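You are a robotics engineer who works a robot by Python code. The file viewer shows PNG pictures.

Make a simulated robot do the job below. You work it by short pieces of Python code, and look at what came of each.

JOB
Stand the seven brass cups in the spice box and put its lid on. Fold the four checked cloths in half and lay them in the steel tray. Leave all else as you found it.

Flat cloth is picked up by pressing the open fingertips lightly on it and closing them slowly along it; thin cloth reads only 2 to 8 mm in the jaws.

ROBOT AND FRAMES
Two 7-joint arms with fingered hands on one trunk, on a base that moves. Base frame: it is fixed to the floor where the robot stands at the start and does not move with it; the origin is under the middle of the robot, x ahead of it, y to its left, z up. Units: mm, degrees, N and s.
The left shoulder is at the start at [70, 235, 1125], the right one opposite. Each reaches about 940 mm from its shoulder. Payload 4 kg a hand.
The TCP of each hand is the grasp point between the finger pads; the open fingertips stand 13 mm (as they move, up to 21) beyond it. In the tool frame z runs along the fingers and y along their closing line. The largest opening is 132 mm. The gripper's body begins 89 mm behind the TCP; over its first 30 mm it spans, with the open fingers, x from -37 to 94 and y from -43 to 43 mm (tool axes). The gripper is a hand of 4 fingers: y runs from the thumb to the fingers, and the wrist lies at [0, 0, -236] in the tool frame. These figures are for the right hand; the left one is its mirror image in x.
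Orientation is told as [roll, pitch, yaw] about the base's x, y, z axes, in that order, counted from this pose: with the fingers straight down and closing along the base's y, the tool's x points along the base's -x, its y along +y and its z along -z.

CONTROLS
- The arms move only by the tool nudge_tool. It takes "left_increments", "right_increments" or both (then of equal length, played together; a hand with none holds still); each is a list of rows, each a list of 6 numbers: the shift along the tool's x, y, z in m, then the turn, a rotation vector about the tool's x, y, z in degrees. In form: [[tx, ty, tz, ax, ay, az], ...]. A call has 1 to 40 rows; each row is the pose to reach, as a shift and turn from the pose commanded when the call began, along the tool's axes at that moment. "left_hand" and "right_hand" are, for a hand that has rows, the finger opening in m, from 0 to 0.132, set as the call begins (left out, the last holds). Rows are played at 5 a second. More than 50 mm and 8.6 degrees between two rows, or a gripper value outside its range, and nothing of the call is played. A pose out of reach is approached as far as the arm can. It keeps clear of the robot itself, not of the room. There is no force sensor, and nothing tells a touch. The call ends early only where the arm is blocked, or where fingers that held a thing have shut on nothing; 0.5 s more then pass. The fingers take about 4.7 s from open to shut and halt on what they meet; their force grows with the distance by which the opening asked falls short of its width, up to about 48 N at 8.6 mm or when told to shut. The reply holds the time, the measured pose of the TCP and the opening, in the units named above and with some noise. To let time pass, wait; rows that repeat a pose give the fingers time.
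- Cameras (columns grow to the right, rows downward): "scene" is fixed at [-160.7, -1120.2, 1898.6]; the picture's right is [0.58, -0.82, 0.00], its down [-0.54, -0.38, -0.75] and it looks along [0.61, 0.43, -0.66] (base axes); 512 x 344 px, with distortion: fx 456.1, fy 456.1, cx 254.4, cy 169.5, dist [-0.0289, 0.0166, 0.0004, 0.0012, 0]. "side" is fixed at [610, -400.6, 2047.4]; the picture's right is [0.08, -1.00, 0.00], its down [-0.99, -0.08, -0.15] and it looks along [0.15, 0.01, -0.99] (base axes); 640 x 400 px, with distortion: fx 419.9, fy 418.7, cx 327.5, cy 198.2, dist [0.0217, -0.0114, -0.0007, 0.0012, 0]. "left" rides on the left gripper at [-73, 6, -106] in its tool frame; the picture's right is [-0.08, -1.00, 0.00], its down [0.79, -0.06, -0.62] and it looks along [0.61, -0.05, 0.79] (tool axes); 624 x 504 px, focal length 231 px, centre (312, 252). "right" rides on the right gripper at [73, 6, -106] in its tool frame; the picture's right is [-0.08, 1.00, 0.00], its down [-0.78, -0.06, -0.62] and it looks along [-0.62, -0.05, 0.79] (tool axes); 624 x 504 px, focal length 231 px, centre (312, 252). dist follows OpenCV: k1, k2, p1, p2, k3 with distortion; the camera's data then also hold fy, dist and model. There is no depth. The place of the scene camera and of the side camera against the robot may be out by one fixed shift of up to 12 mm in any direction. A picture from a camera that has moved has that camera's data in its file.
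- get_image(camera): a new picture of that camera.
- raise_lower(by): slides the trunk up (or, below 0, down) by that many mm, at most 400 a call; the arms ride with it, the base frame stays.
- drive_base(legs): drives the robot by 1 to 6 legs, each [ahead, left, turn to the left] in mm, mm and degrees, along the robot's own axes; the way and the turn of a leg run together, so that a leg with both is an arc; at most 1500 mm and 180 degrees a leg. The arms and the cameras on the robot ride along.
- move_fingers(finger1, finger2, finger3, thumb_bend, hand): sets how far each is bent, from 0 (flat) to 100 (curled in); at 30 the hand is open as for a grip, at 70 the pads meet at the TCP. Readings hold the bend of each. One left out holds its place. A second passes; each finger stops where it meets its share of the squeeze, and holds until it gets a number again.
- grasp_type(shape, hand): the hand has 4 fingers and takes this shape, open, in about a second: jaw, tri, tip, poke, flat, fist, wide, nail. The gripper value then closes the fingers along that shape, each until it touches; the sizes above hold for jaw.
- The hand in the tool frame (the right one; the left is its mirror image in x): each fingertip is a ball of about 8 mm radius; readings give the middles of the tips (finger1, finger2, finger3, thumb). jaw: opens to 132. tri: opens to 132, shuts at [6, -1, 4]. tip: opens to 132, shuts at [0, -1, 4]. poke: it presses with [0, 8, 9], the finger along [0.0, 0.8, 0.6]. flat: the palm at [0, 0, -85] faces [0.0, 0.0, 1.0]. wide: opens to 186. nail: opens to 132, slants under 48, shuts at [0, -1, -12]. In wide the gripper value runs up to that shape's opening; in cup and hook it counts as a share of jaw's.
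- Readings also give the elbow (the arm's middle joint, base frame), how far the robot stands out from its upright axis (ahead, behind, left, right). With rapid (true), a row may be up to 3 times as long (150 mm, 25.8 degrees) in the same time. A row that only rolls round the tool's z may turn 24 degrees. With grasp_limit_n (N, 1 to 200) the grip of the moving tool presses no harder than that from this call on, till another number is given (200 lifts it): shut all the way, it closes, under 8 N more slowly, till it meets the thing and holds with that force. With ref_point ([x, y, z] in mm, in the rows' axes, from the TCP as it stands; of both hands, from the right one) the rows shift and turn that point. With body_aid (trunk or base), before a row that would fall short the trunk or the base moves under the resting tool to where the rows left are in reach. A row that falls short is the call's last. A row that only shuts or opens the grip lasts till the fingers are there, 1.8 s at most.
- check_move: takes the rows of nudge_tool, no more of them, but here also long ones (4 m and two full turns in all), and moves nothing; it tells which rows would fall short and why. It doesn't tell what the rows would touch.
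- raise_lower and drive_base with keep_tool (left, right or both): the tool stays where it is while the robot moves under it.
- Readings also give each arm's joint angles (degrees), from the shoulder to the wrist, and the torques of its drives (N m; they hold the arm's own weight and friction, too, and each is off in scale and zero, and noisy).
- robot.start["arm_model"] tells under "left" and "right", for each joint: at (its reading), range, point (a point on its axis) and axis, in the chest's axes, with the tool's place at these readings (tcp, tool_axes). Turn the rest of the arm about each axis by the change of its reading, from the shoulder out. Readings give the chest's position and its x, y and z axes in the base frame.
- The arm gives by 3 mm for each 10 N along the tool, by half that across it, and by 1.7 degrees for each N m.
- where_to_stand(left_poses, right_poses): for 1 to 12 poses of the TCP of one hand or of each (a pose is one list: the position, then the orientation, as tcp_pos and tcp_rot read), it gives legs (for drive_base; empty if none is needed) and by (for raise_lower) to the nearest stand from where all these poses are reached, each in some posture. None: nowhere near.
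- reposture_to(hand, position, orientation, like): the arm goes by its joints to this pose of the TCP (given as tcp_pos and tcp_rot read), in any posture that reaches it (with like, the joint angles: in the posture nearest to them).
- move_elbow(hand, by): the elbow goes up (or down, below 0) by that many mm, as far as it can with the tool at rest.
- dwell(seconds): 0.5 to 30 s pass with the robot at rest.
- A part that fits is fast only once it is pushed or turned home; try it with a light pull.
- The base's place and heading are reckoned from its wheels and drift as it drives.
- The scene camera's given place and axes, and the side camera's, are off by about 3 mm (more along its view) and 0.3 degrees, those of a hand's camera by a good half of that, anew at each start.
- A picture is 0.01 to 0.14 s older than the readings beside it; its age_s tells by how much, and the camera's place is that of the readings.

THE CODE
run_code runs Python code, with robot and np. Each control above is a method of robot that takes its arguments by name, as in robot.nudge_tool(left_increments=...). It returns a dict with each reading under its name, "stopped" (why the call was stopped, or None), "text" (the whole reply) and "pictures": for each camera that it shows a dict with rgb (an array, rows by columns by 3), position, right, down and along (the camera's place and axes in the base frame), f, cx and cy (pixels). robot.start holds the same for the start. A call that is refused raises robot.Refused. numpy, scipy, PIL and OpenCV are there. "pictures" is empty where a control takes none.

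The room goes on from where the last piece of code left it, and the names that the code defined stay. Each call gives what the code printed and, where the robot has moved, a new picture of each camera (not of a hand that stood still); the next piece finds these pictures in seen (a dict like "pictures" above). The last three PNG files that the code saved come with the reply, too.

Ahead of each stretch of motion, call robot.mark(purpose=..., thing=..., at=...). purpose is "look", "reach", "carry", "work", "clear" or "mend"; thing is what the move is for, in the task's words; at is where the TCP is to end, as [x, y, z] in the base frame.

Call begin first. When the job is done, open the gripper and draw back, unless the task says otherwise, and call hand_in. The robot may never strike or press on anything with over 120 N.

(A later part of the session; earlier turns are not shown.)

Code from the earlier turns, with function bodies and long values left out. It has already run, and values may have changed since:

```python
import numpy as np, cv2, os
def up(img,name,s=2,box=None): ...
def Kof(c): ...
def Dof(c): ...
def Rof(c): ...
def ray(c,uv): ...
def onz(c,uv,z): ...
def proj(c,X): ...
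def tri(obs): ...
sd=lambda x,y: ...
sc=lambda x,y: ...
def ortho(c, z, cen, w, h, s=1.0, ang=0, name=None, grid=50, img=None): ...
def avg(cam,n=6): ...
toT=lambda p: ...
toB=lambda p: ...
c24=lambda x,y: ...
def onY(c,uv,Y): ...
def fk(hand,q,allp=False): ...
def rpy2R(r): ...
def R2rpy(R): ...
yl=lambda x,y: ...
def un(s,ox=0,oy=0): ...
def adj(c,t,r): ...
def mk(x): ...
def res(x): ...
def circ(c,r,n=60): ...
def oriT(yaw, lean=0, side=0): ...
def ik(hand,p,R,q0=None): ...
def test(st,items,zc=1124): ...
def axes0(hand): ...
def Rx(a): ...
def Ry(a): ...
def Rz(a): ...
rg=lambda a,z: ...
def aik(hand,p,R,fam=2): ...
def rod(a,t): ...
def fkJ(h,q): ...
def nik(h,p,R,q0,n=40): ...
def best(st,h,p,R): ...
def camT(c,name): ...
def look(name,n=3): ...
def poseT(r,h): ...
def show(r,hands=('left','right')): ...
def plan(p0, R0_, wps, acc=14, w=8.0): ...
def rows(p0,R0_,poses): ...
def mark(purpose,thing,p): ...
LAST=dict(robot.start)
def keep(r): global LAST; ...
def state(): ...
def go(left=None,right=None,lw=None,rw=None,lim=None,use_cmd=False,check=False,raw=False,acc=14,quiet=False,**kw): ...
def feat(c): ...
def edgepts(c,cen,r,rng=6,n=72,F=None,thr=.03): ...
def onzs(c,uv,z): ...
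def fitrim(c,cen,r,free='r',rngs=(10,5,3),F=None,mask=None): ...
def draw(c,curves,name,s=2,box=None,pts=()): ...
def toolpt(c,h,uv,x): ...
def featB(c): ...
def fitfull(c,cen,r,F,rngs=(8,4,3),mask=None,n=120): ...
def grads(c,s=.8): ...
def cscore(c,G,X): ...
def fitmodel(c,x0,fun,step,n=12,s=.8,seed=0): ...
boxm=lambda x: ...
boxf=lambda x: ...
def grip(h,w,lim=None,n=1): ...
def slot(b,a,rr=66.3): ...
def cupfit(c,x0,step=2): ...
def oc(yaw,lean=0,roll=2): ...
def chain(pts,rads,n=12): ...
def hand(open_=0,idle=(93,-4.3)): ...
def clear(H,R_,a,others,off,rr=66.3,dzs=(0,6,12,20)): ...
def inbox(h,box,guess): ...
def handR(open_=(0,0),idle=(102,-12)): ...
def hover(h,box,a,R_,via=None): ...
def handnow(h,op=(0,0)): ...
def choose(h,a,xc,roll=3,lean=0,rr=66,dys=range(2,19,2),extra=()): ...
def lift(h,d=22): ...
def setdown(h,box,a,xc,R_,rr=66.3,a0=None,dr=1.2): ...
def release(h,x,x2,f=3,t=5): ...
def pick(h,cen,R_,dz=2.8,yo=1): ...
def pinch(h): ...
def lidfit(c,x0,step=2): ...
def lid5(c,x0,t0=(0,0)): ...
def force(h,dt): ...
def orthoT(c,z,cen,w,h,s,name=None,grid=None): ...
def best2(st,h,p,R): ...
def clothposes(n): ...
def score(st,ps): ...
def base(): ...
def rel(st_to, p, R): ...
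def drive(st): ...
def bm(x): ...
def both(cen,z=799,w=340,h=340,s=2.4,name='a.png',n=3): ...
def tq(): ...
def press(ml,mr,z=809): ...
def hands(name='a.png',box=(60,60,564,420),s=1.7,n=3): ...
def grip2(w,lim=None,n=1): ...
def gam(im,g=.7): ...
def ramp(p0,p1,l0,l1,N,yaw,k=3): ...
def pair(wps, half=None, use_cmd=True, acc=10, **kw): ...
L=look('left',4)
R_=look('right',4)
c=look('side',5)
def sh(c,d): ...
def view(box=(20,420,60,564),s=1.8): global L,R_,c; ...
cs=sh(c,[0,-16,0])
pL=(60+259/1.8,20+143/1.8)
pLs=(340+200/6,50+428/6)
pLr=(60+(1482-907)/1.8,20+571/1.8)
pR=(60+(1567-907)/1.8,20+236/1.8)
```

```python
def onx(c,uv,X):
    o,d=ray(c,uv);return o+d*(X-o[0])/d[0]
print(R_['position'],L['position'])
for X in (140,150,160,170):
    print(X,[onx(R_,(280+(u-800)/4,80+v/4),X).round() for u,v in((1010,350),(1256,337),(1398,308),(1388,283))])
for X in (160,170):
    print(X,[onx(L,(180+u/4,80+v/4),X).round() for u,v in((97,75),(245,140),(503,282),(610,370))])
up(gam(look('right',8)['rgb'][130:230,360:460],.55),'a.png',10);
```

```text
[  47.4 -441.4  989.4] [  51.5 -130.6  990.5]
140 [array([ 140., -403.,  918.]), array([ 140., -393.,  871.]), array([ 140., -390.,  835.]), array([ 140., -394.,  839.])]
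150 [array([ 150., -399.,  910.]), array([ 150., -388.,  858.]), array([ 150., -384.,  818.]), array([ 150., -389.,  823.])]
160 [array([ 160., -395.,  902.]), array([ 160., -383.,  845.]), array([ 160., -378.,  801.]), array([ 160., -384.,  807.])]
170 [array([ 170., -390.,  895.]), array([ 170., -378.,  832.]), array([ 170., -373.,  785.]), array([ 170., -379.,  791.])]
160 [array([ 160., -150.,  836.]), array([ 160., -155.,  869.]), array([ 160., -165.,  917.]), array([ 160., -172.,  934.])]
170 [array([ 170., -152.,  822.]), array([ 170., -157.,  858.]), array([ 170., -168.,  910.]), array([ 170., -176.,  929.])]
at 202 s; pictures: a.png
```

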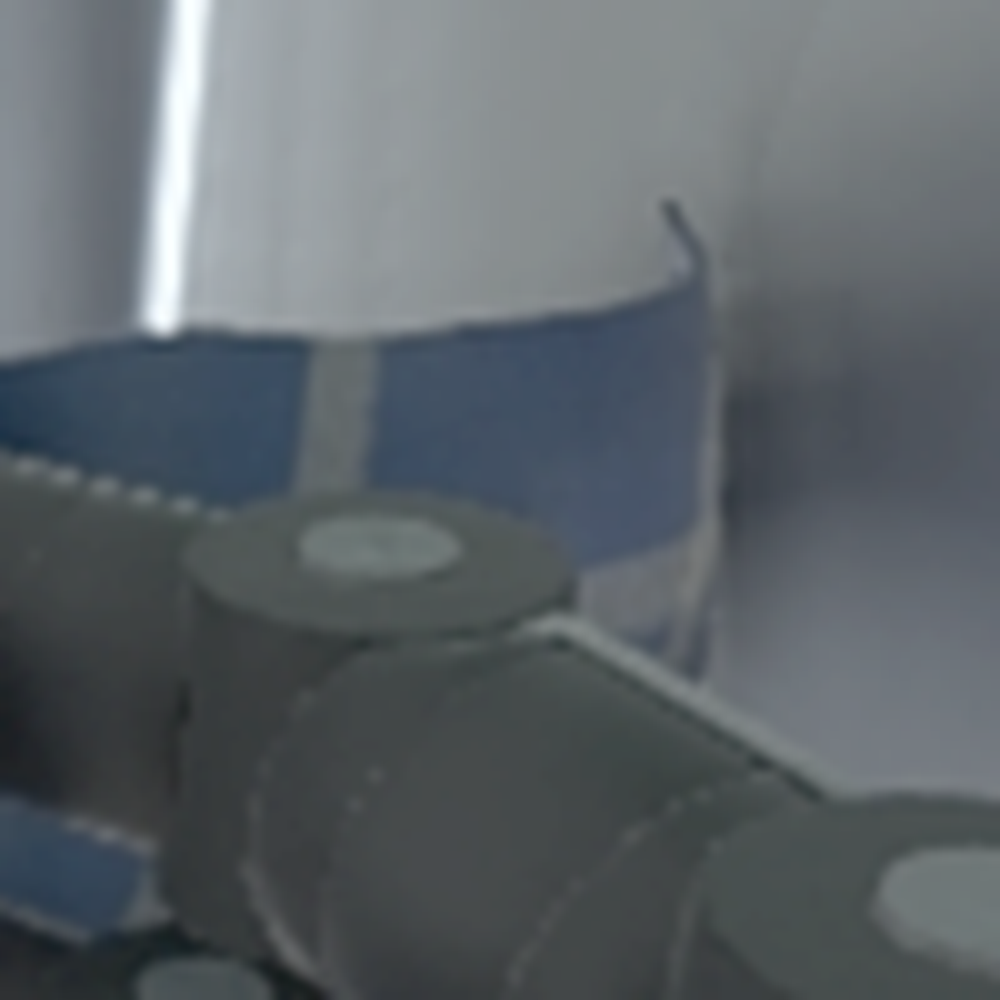

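```python
mark('work','fold the blue checked cloth in the tray',[156,-373,882])
r=pair([([122,-290,926],None,14,8),([92,-290,897],None,14,10),([158,-290,884],None,14)])
view();both((117,-290),z=801,w=340,h=260,s=2.6,name='c.png')
```

```text
rows 11
t 205.0 stopped None chest [429.3, -794.1, 1358.3]
left [ 160.5 -204.3  885.1] [-56.1   0.1  89.7] w 2.6 q [  79.    3. -128.   80.  -32.  -58.  -22.] el [ -99.   30. 1276.]
right [ 156.1 -369.3  883.1] [-55.9   0.   90. ] w 16.5 q [  73.   35. -124.   94.    7.  -56.  -69.] el [-160. -615. 1253.]
at 206 s; pictures: scene, right, left, side, a.png, b.png, c.png
```

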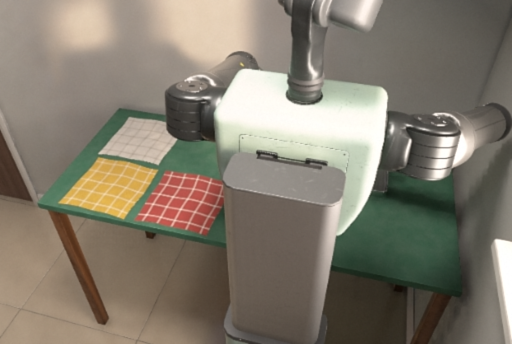

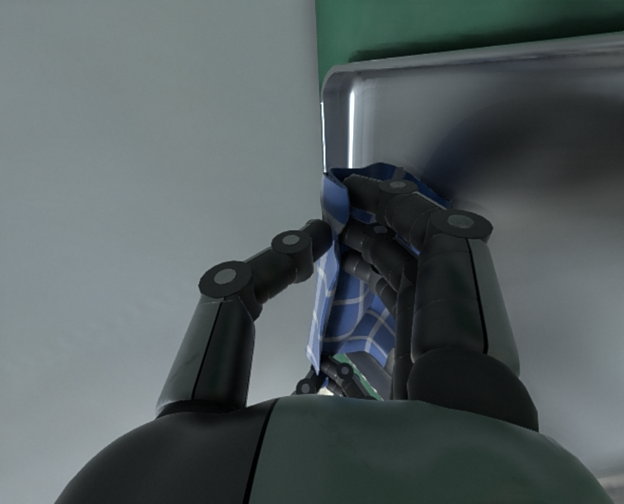

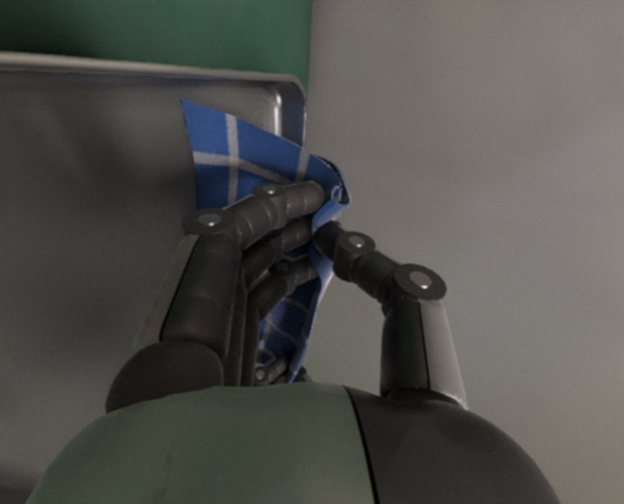

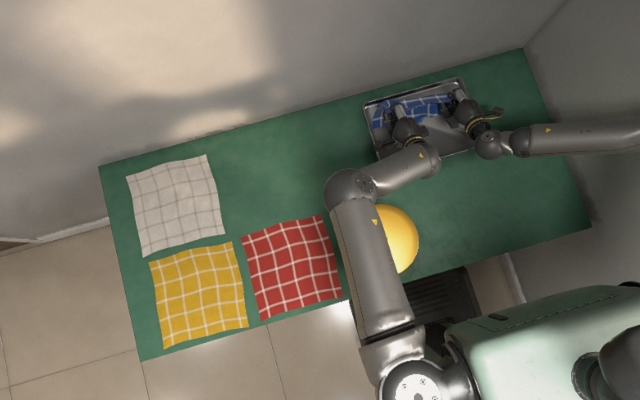

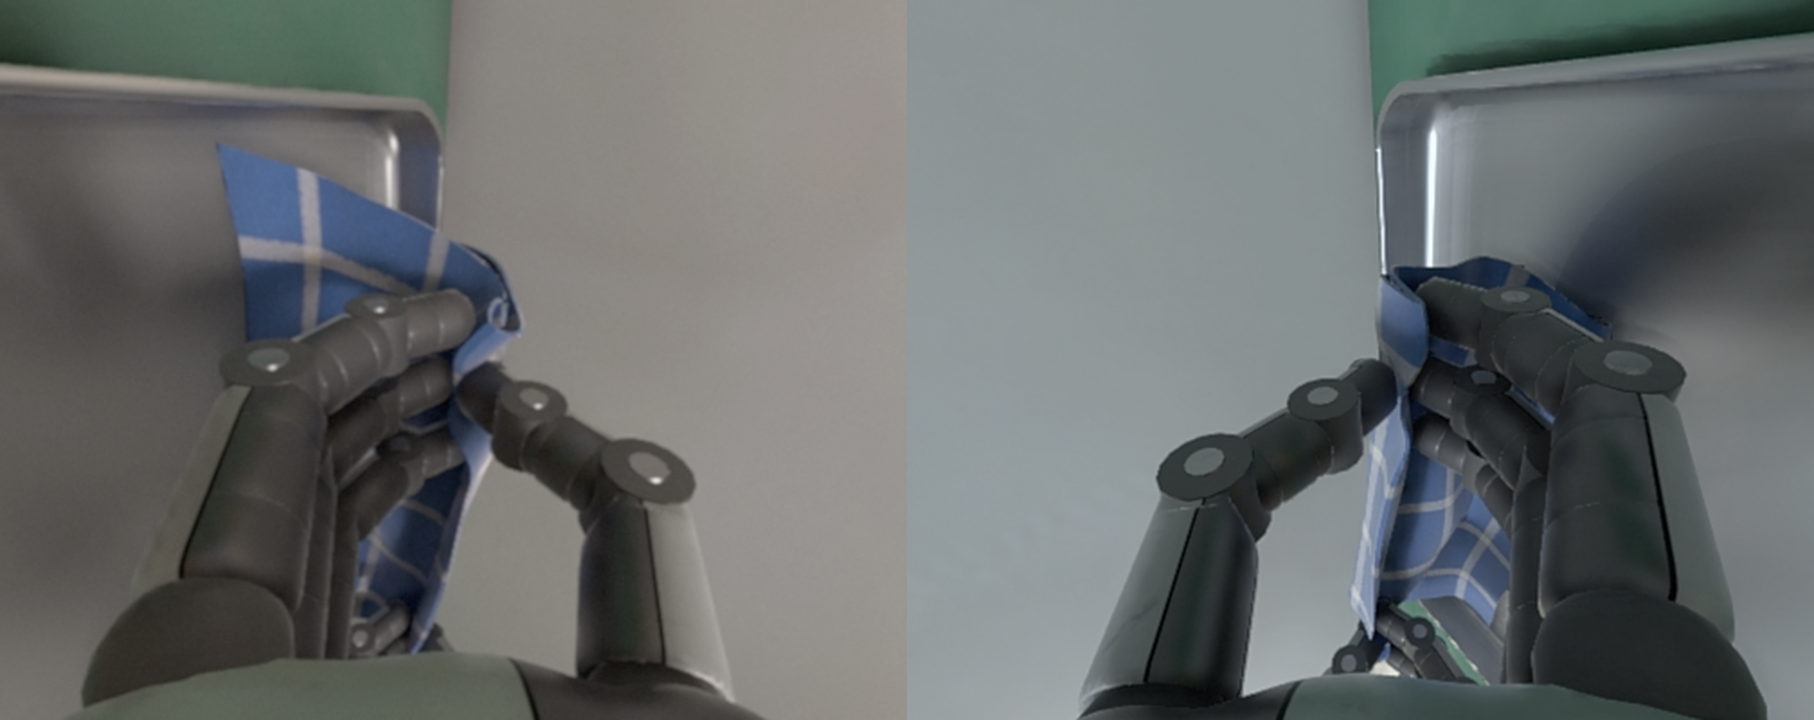

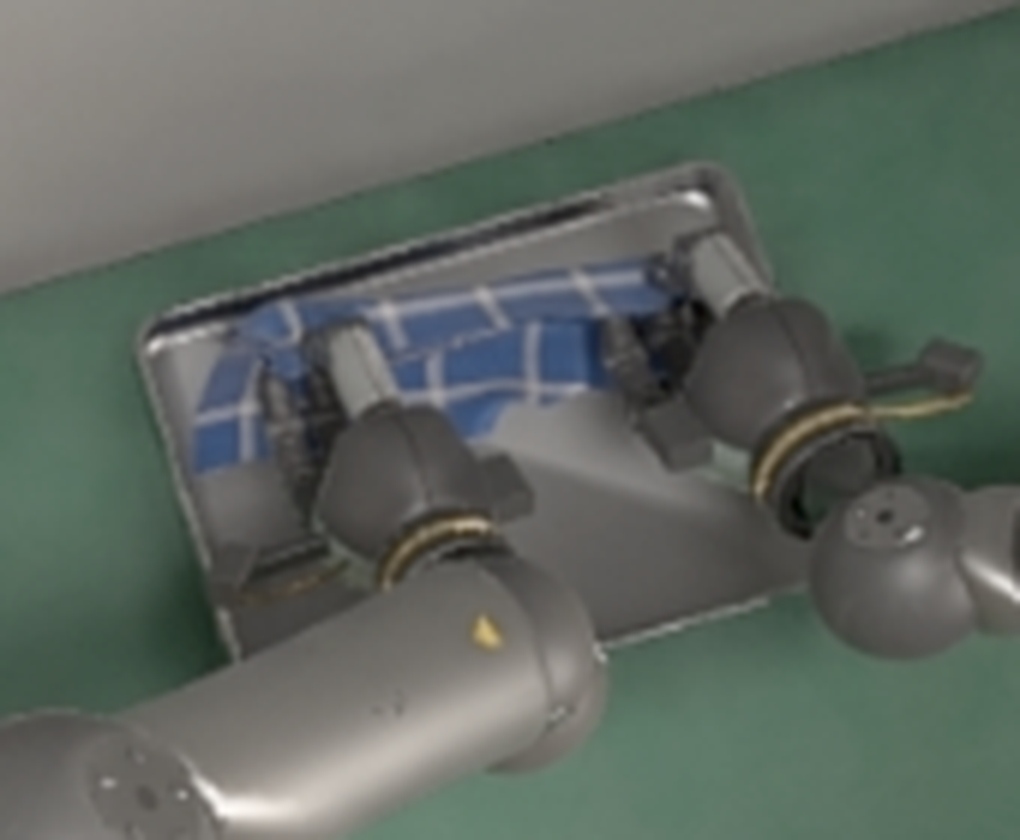

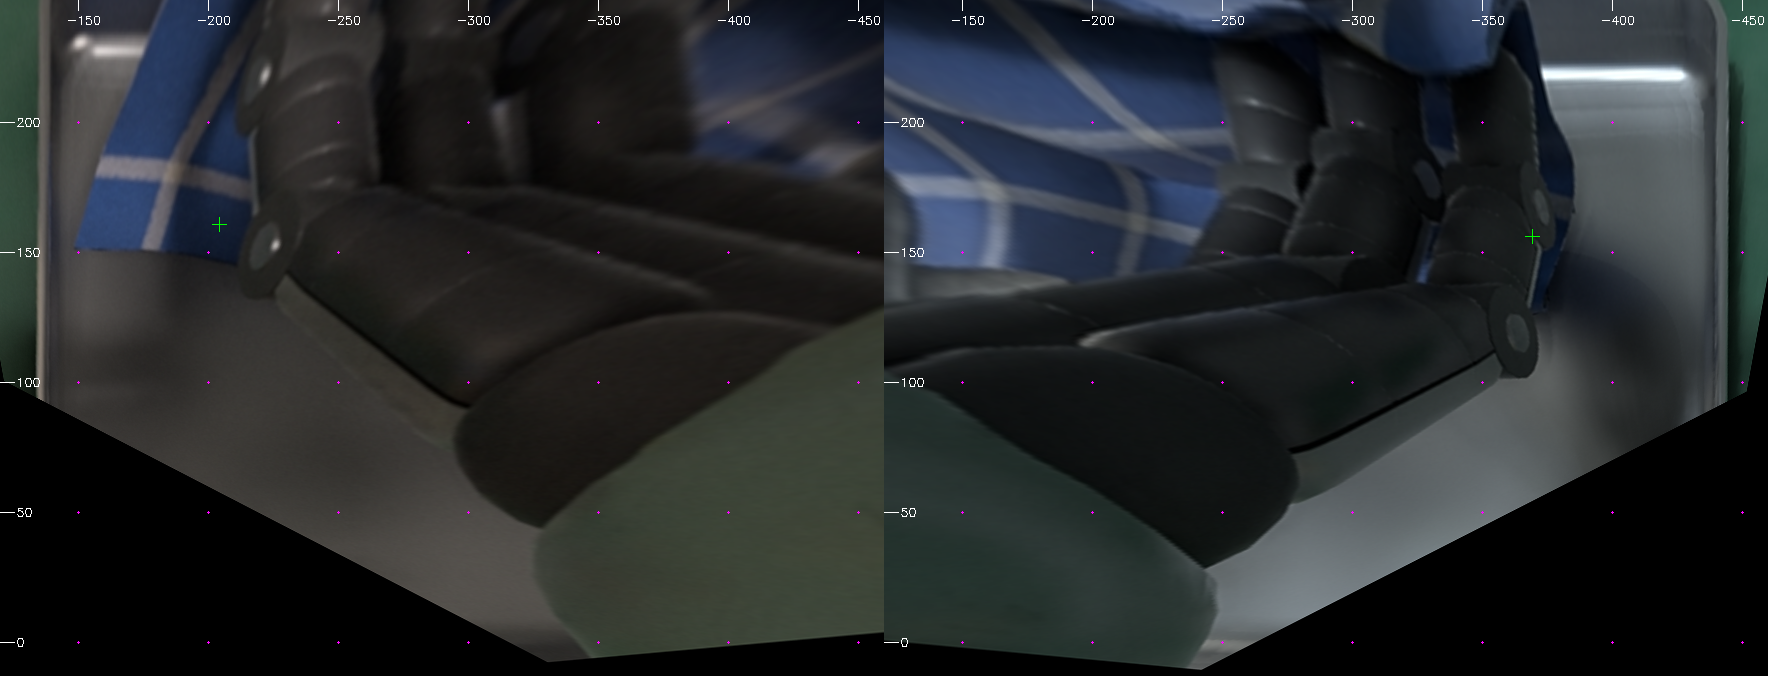

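```python
mark('mend','blue checked cloth',[180,-372,966])
r=pair([([181,-291,948],None,22)],half=[1,80.5,-18])
view()
```

```text
rows 6
t 208.2 stopped None chest [428.1, -791.1, 1359.3]
left [ 182.  -207.5  929.5] [-56.1   0.2  89.7] w 2.6 q [  83.    4. -124.   81.  -37.  -56.  -21.] el [ -94.   35. 1301.]
right [ 179.9 -364.7  967. ] [-55.9   0.3  90.2] w 16.2 q [  77.   40. -111.  101.  -11.  -56.  -65.] el [-167. -639. 1284.]
at 209 s; pictures: scene, right, left, side, a.png, b.png
```

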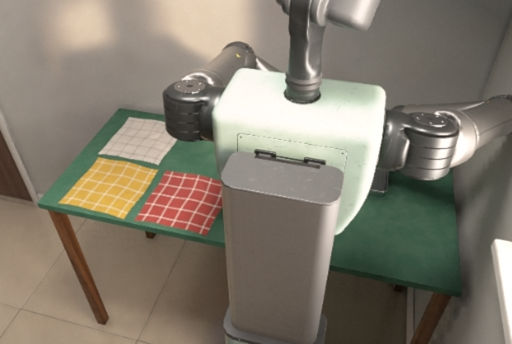

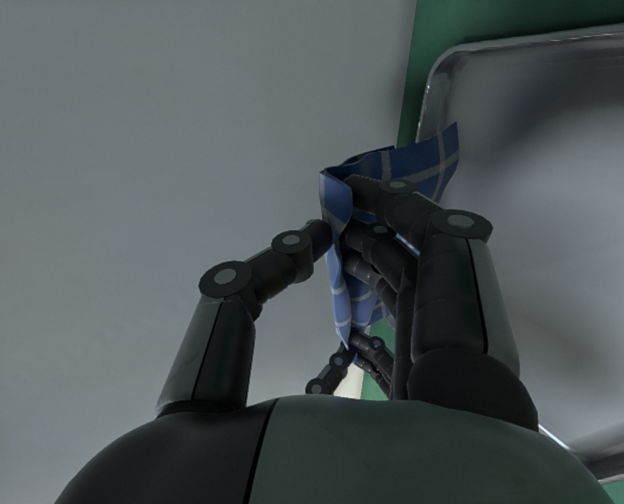

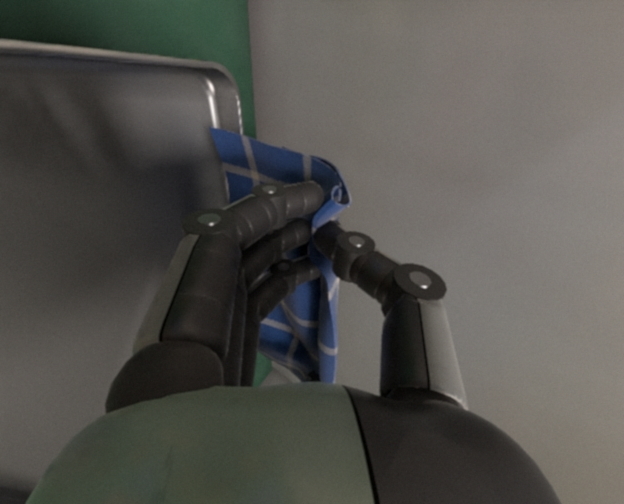

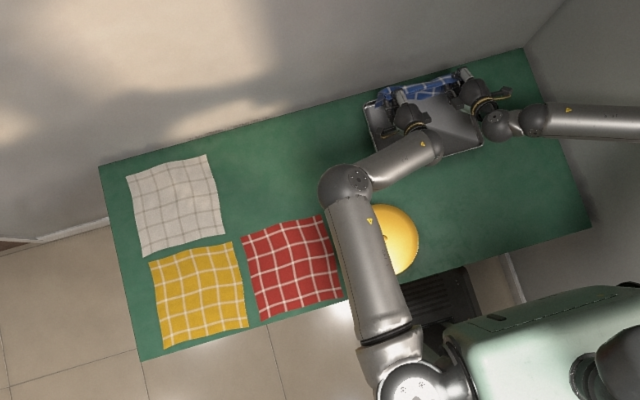

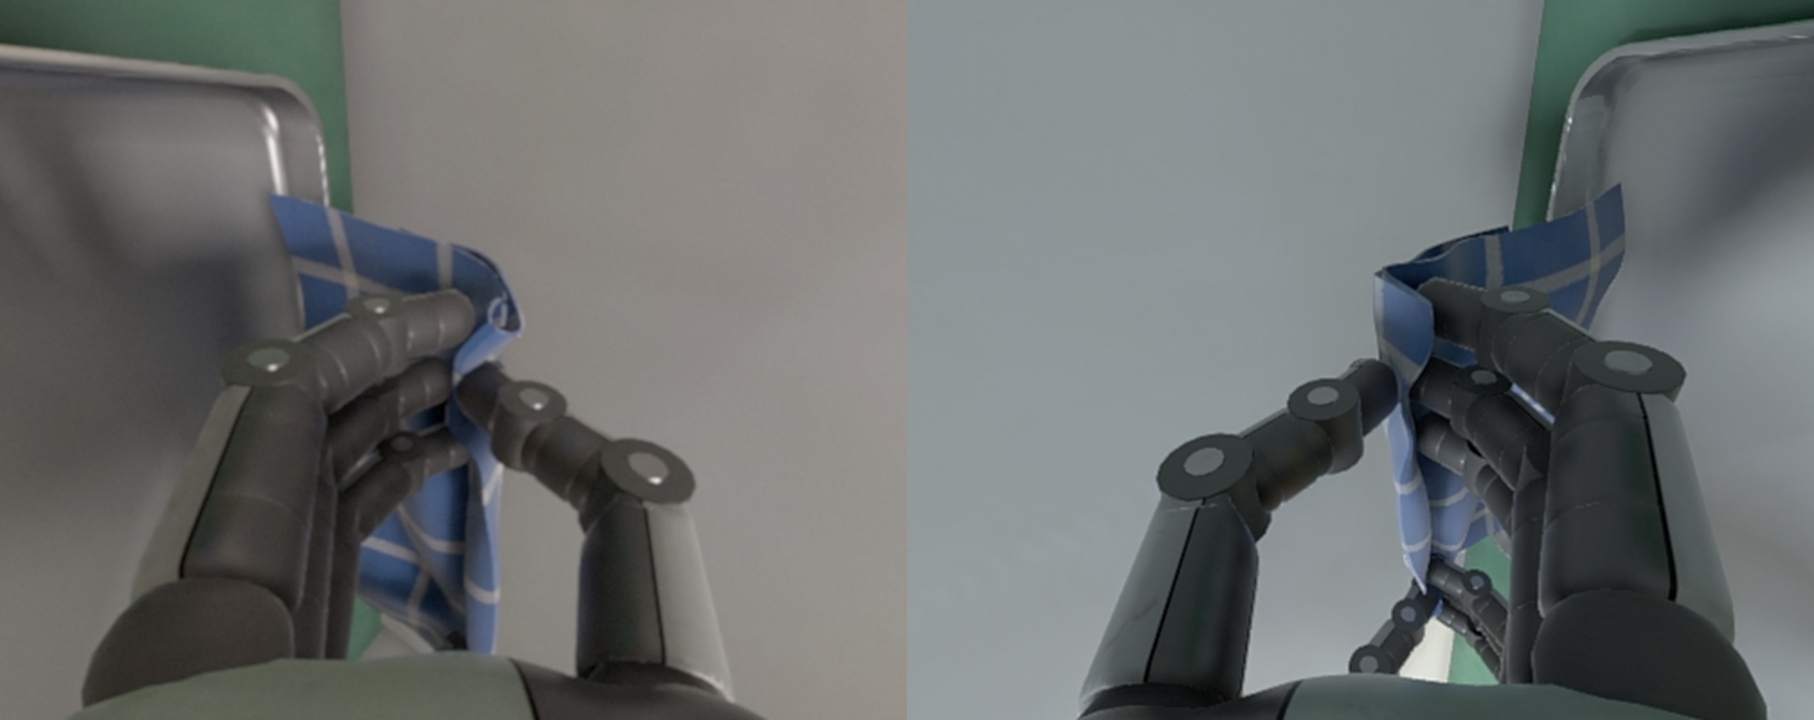

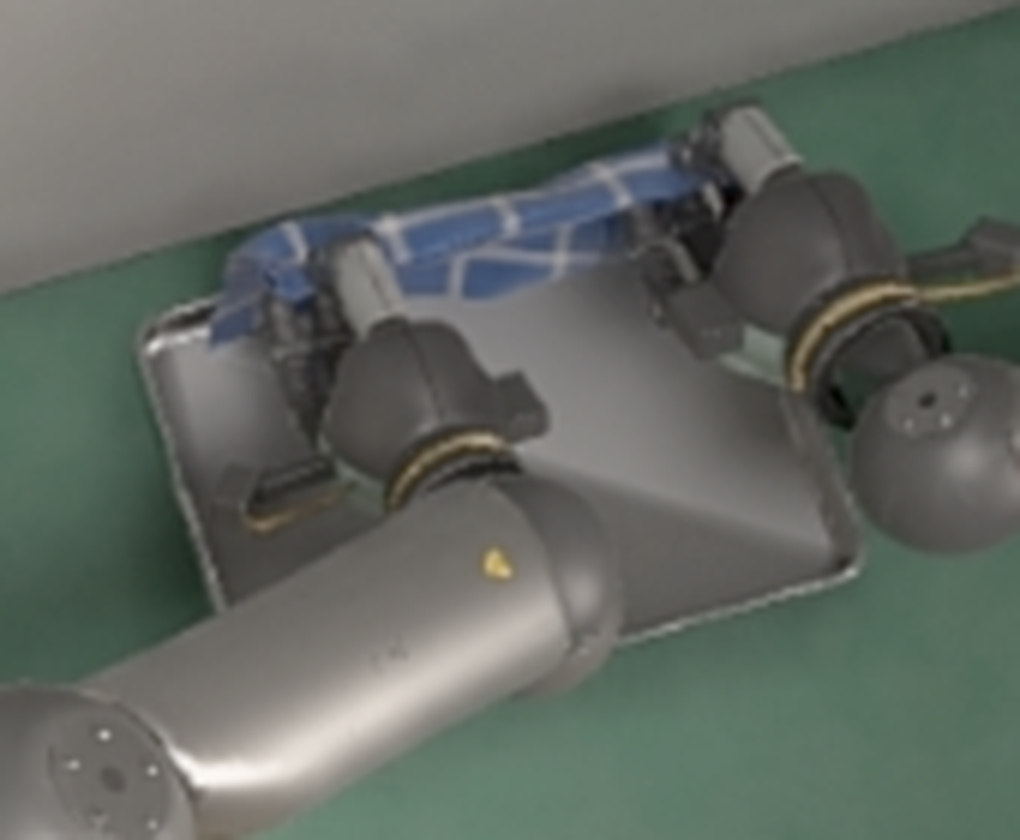

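```python
cs=sh(c,[0,-16,0]);fl=lambda u,v:(60+u/1.8,20+v/1.8);fr=lambda u,v:(60+(u-907)/1.8,20+v/1.8);fs=lambda u,v:(340+u/6,50+v/6)
print('near L',tri([(L,fl(271,195)),(cs,fs(210,345))]))
for X in (185,195,205,215):
    print(X,'L',[onx(L,fl(*p),X).round() for p in((271,195),(333,210),(403,230),(445,243))],'R',[onx(R_,fr(*p),X).round() for p in((1621,184),(1589,205),(1508,228),(1490,236))])
for z in(805,820): print(onz(cs,fs(465,300),z).round(),onz(cs,fs(560,280),z).round(),onz(cs,fs(625,258),z).round())
up(np.hstack([gam(L['rgb'][100:400,180:380],.55),gam(R_['rgb'][100:400,280:480],.55)]),'a.png',4);
```

```text
near L (array([ 209.7, -173.6,  816.5]), [0.4, 0.4])
185 L [array([ 185., -166.,  851.]), array([ 185., -165.,  880.]), array([ 185., -165.,  907.]), array([ 185., -165.,  921.])] R [array([ 185., -401.,  838.]), array([ 185., -397.,  857.]), array([ 185., -398.,  902.]), array([ 185., -397.,  910.])]
195 L [array([ 195., -169.,  837.]), array([ 195., -168.,  869.]), array([ 195., -168.,  899.]), array([ 195., -169.,  914.])] R [array([ 195., -398.,  819.]), array([ 195., -393.,  840.]), array([ 195., -394.,  889.]), array([ 195., -393.,  899.])]
205 L [array([ 205., -172.,  823.]), array([ 205., -172.,  858.]), array([ 205., -172.,  890.]), array([ 205., -172.,  907.])] R [array([ 205., -394.,  800.]), array([ 205., -389.,  823.]), array([ 205., -390.,  877.]), array([ 205., -389.,  887.])]
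215 L [array([ 215., -176.,  809.]), array([ 215., -175.,  847.]), array([ 215., -175.,  882.]), array([ 215., -176.,  901.])] R [array([ 215., -390.,  781.]), array([ 215., -385.,  805.]), array([ 215., -386.,  864.]), array([ 215., -385.,  875.])]
[ 200. -309.  805.] [ 196. -359.  805.] [ 198. -395.  805.]
[ 195. -304.  820.] [ 191. -353.  820.] [ 193. -389.  820.]
at 209 s; pictures: a.png
```

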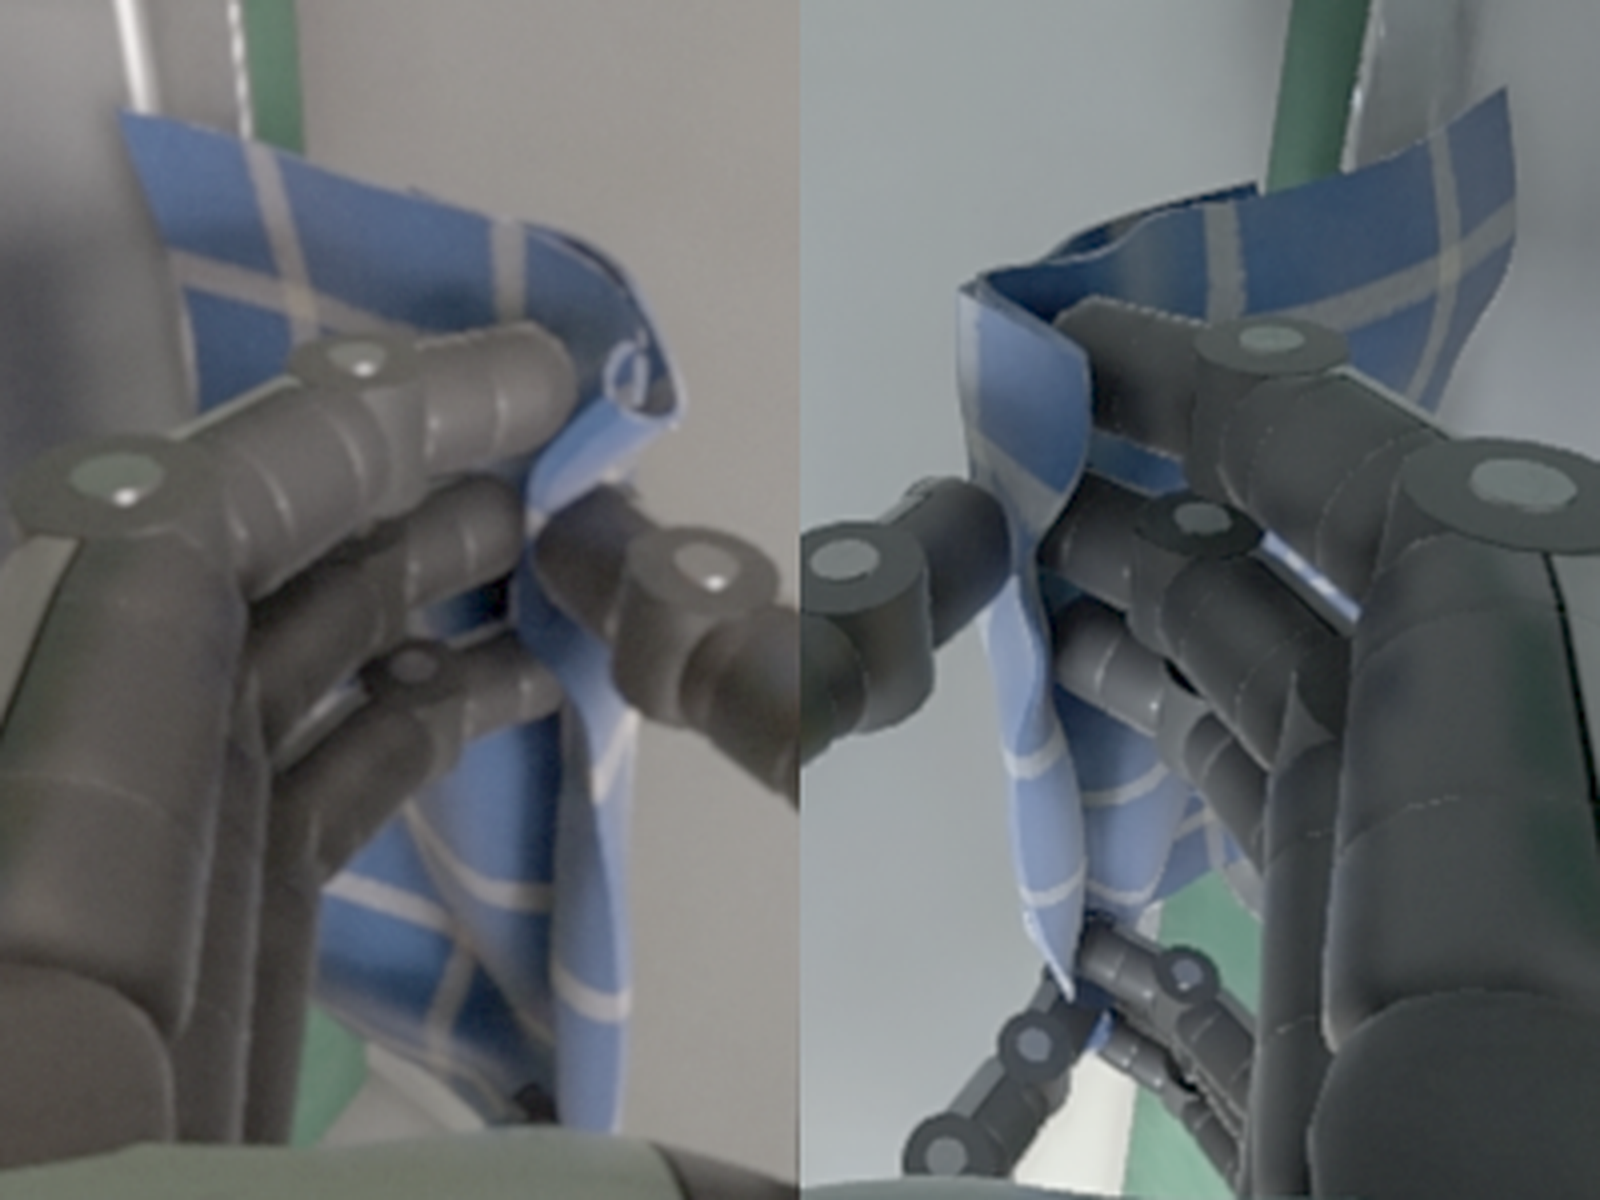

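```python
mark('work','fold the blue checked cloth in the tray',[103,-371,900])
r=pair([([177,-291,931],None,12,8),([140,-291,912],None,14,15),([104,-291,882],None,14)])
view()
```

```text
rows 10
t 212.0 stopped None chest [428.9, -794.3, 1358.8]
left [ 105.2 -207.7  863.4] [-56.1   0.1  89.8] w 2.6 q [  76.    4. -128.   85.  -34.  -67.  -18.] el [-105.   31. 1253.]
right [ 103.3 -368.   900.9] [-55.9   0.1  90. ] w 16.2 q [  76.   38. -130.  105.   14.  -63.  -72.] el [-164. -630. 1270.]
at 212 s; pictures: scene, right, left, side, a.png, b.png
```

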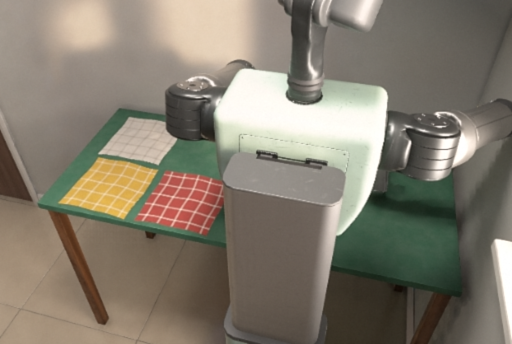

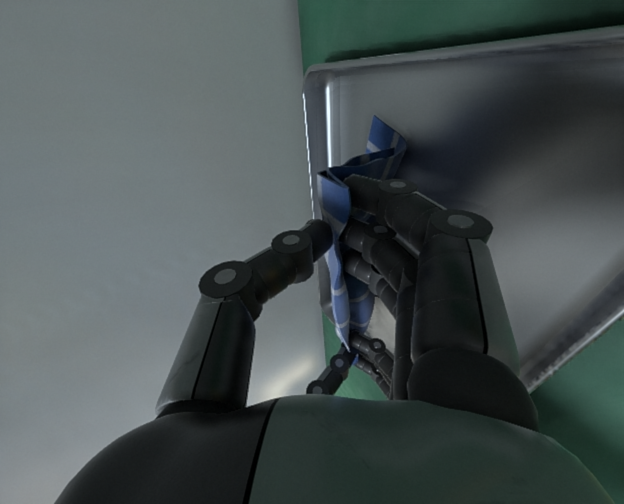

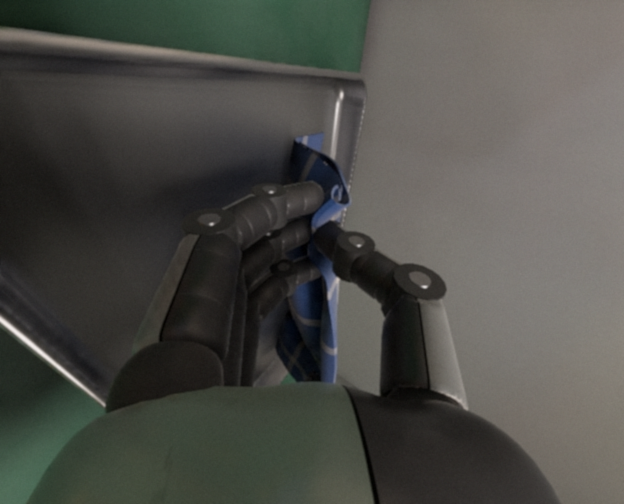

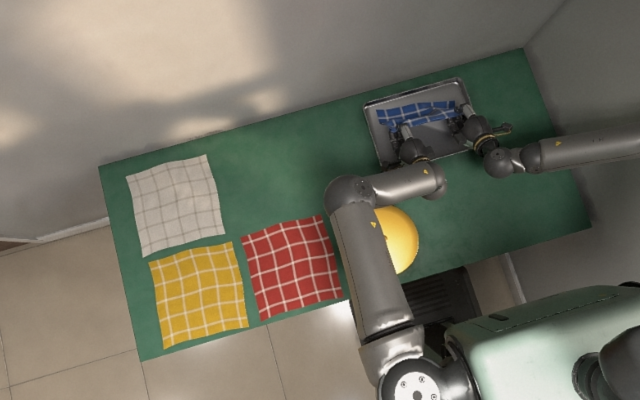

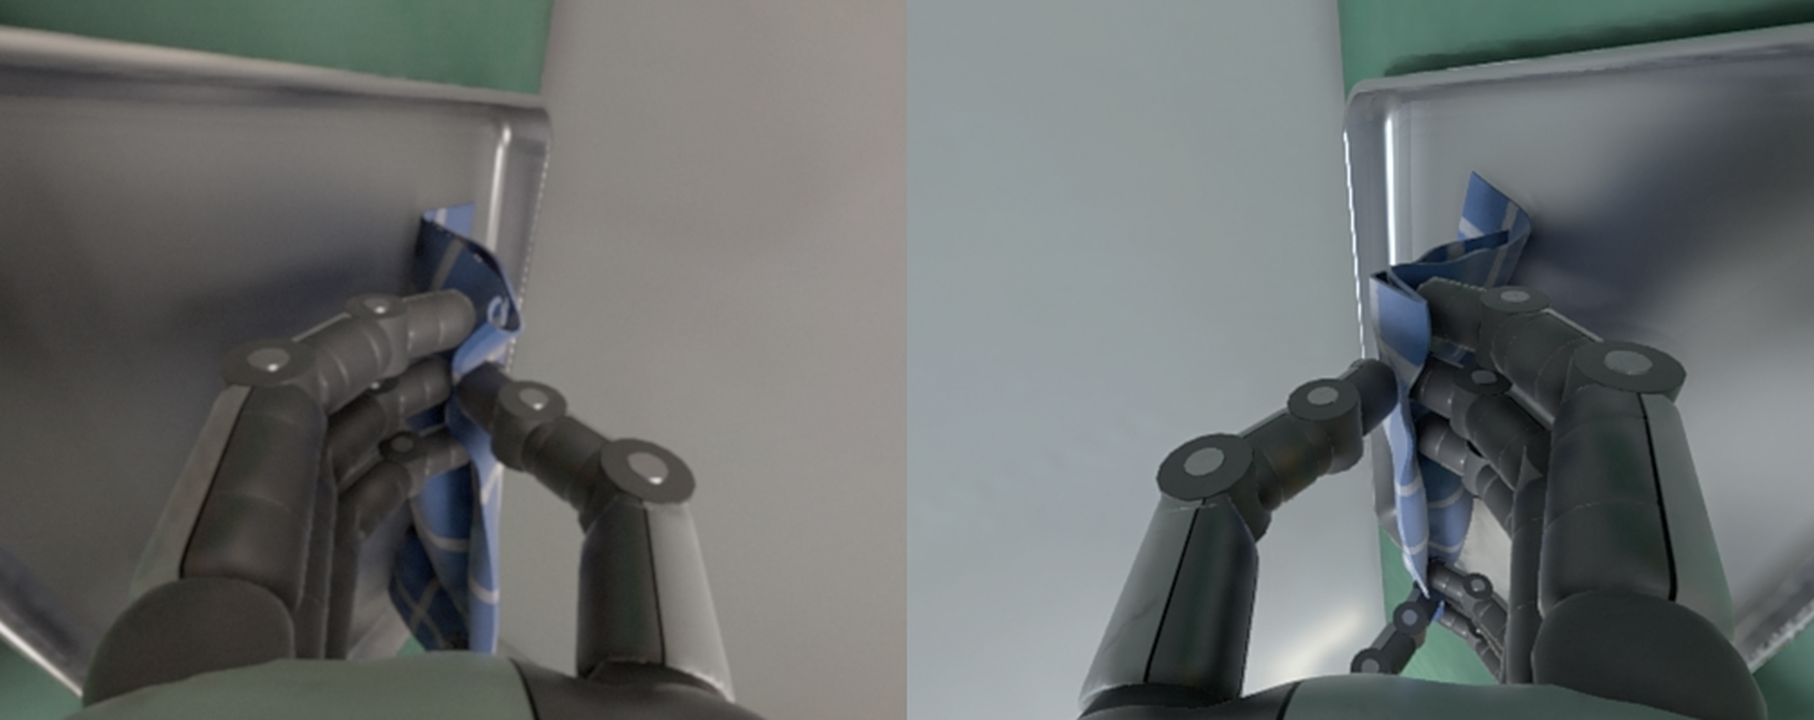

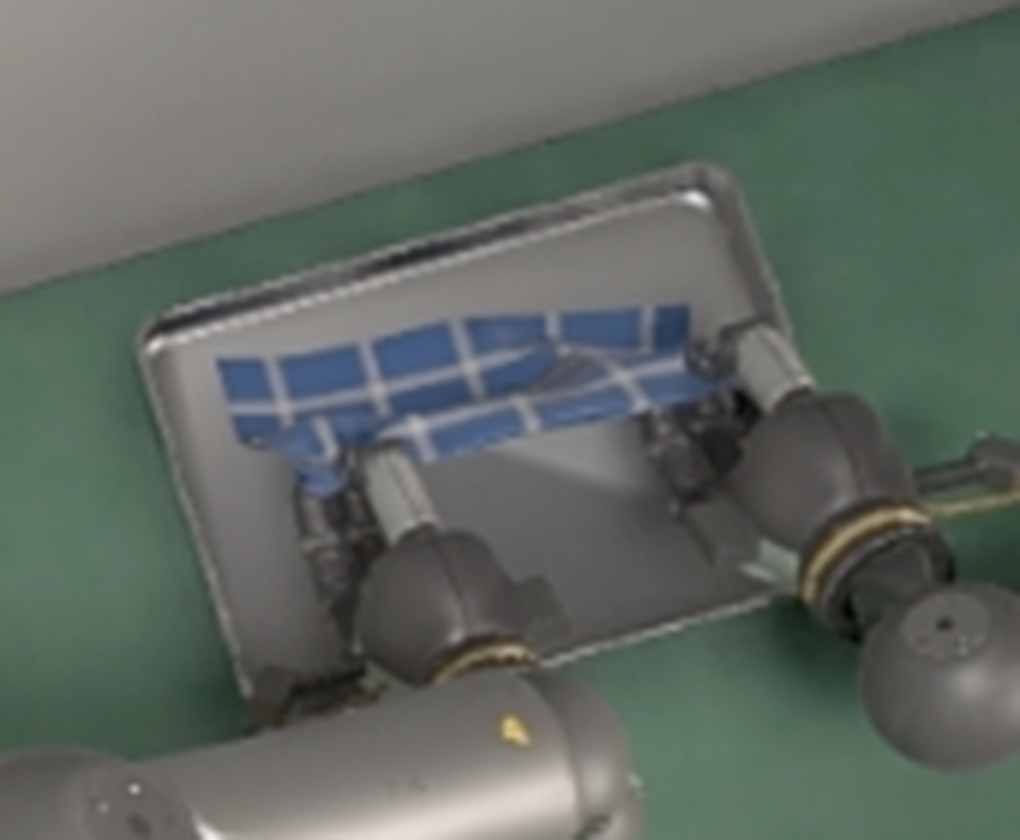

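```python
orthoT(sh(c,[0,-16,0]),801,(117,-290),340,260,3,'c.png',50)
r=pair([([158,-291,885],None,14)],half=[10,80,-19])
view()
```

```text
rows 6
t 213.5 stopped None chest [429.1, -794.0, 1358.4]
left [ 167.8 -208.5  865.9] [-56.1   0.1  89.7] w 2.6 q [  78.    1. -131.   75.  -28.  -56.  -23.] el [-103.   16. 1264.]
right [ 147.6 -367.2  904.5] [-55.9   0.1  90. ] w 16.2 q [  74.   37. -122.   99.    5.  -58.  -69.] el [-163. -625. 1264.]
at 214 s; pictures: scene, right, left, side, c.png, a.png, b.png
```

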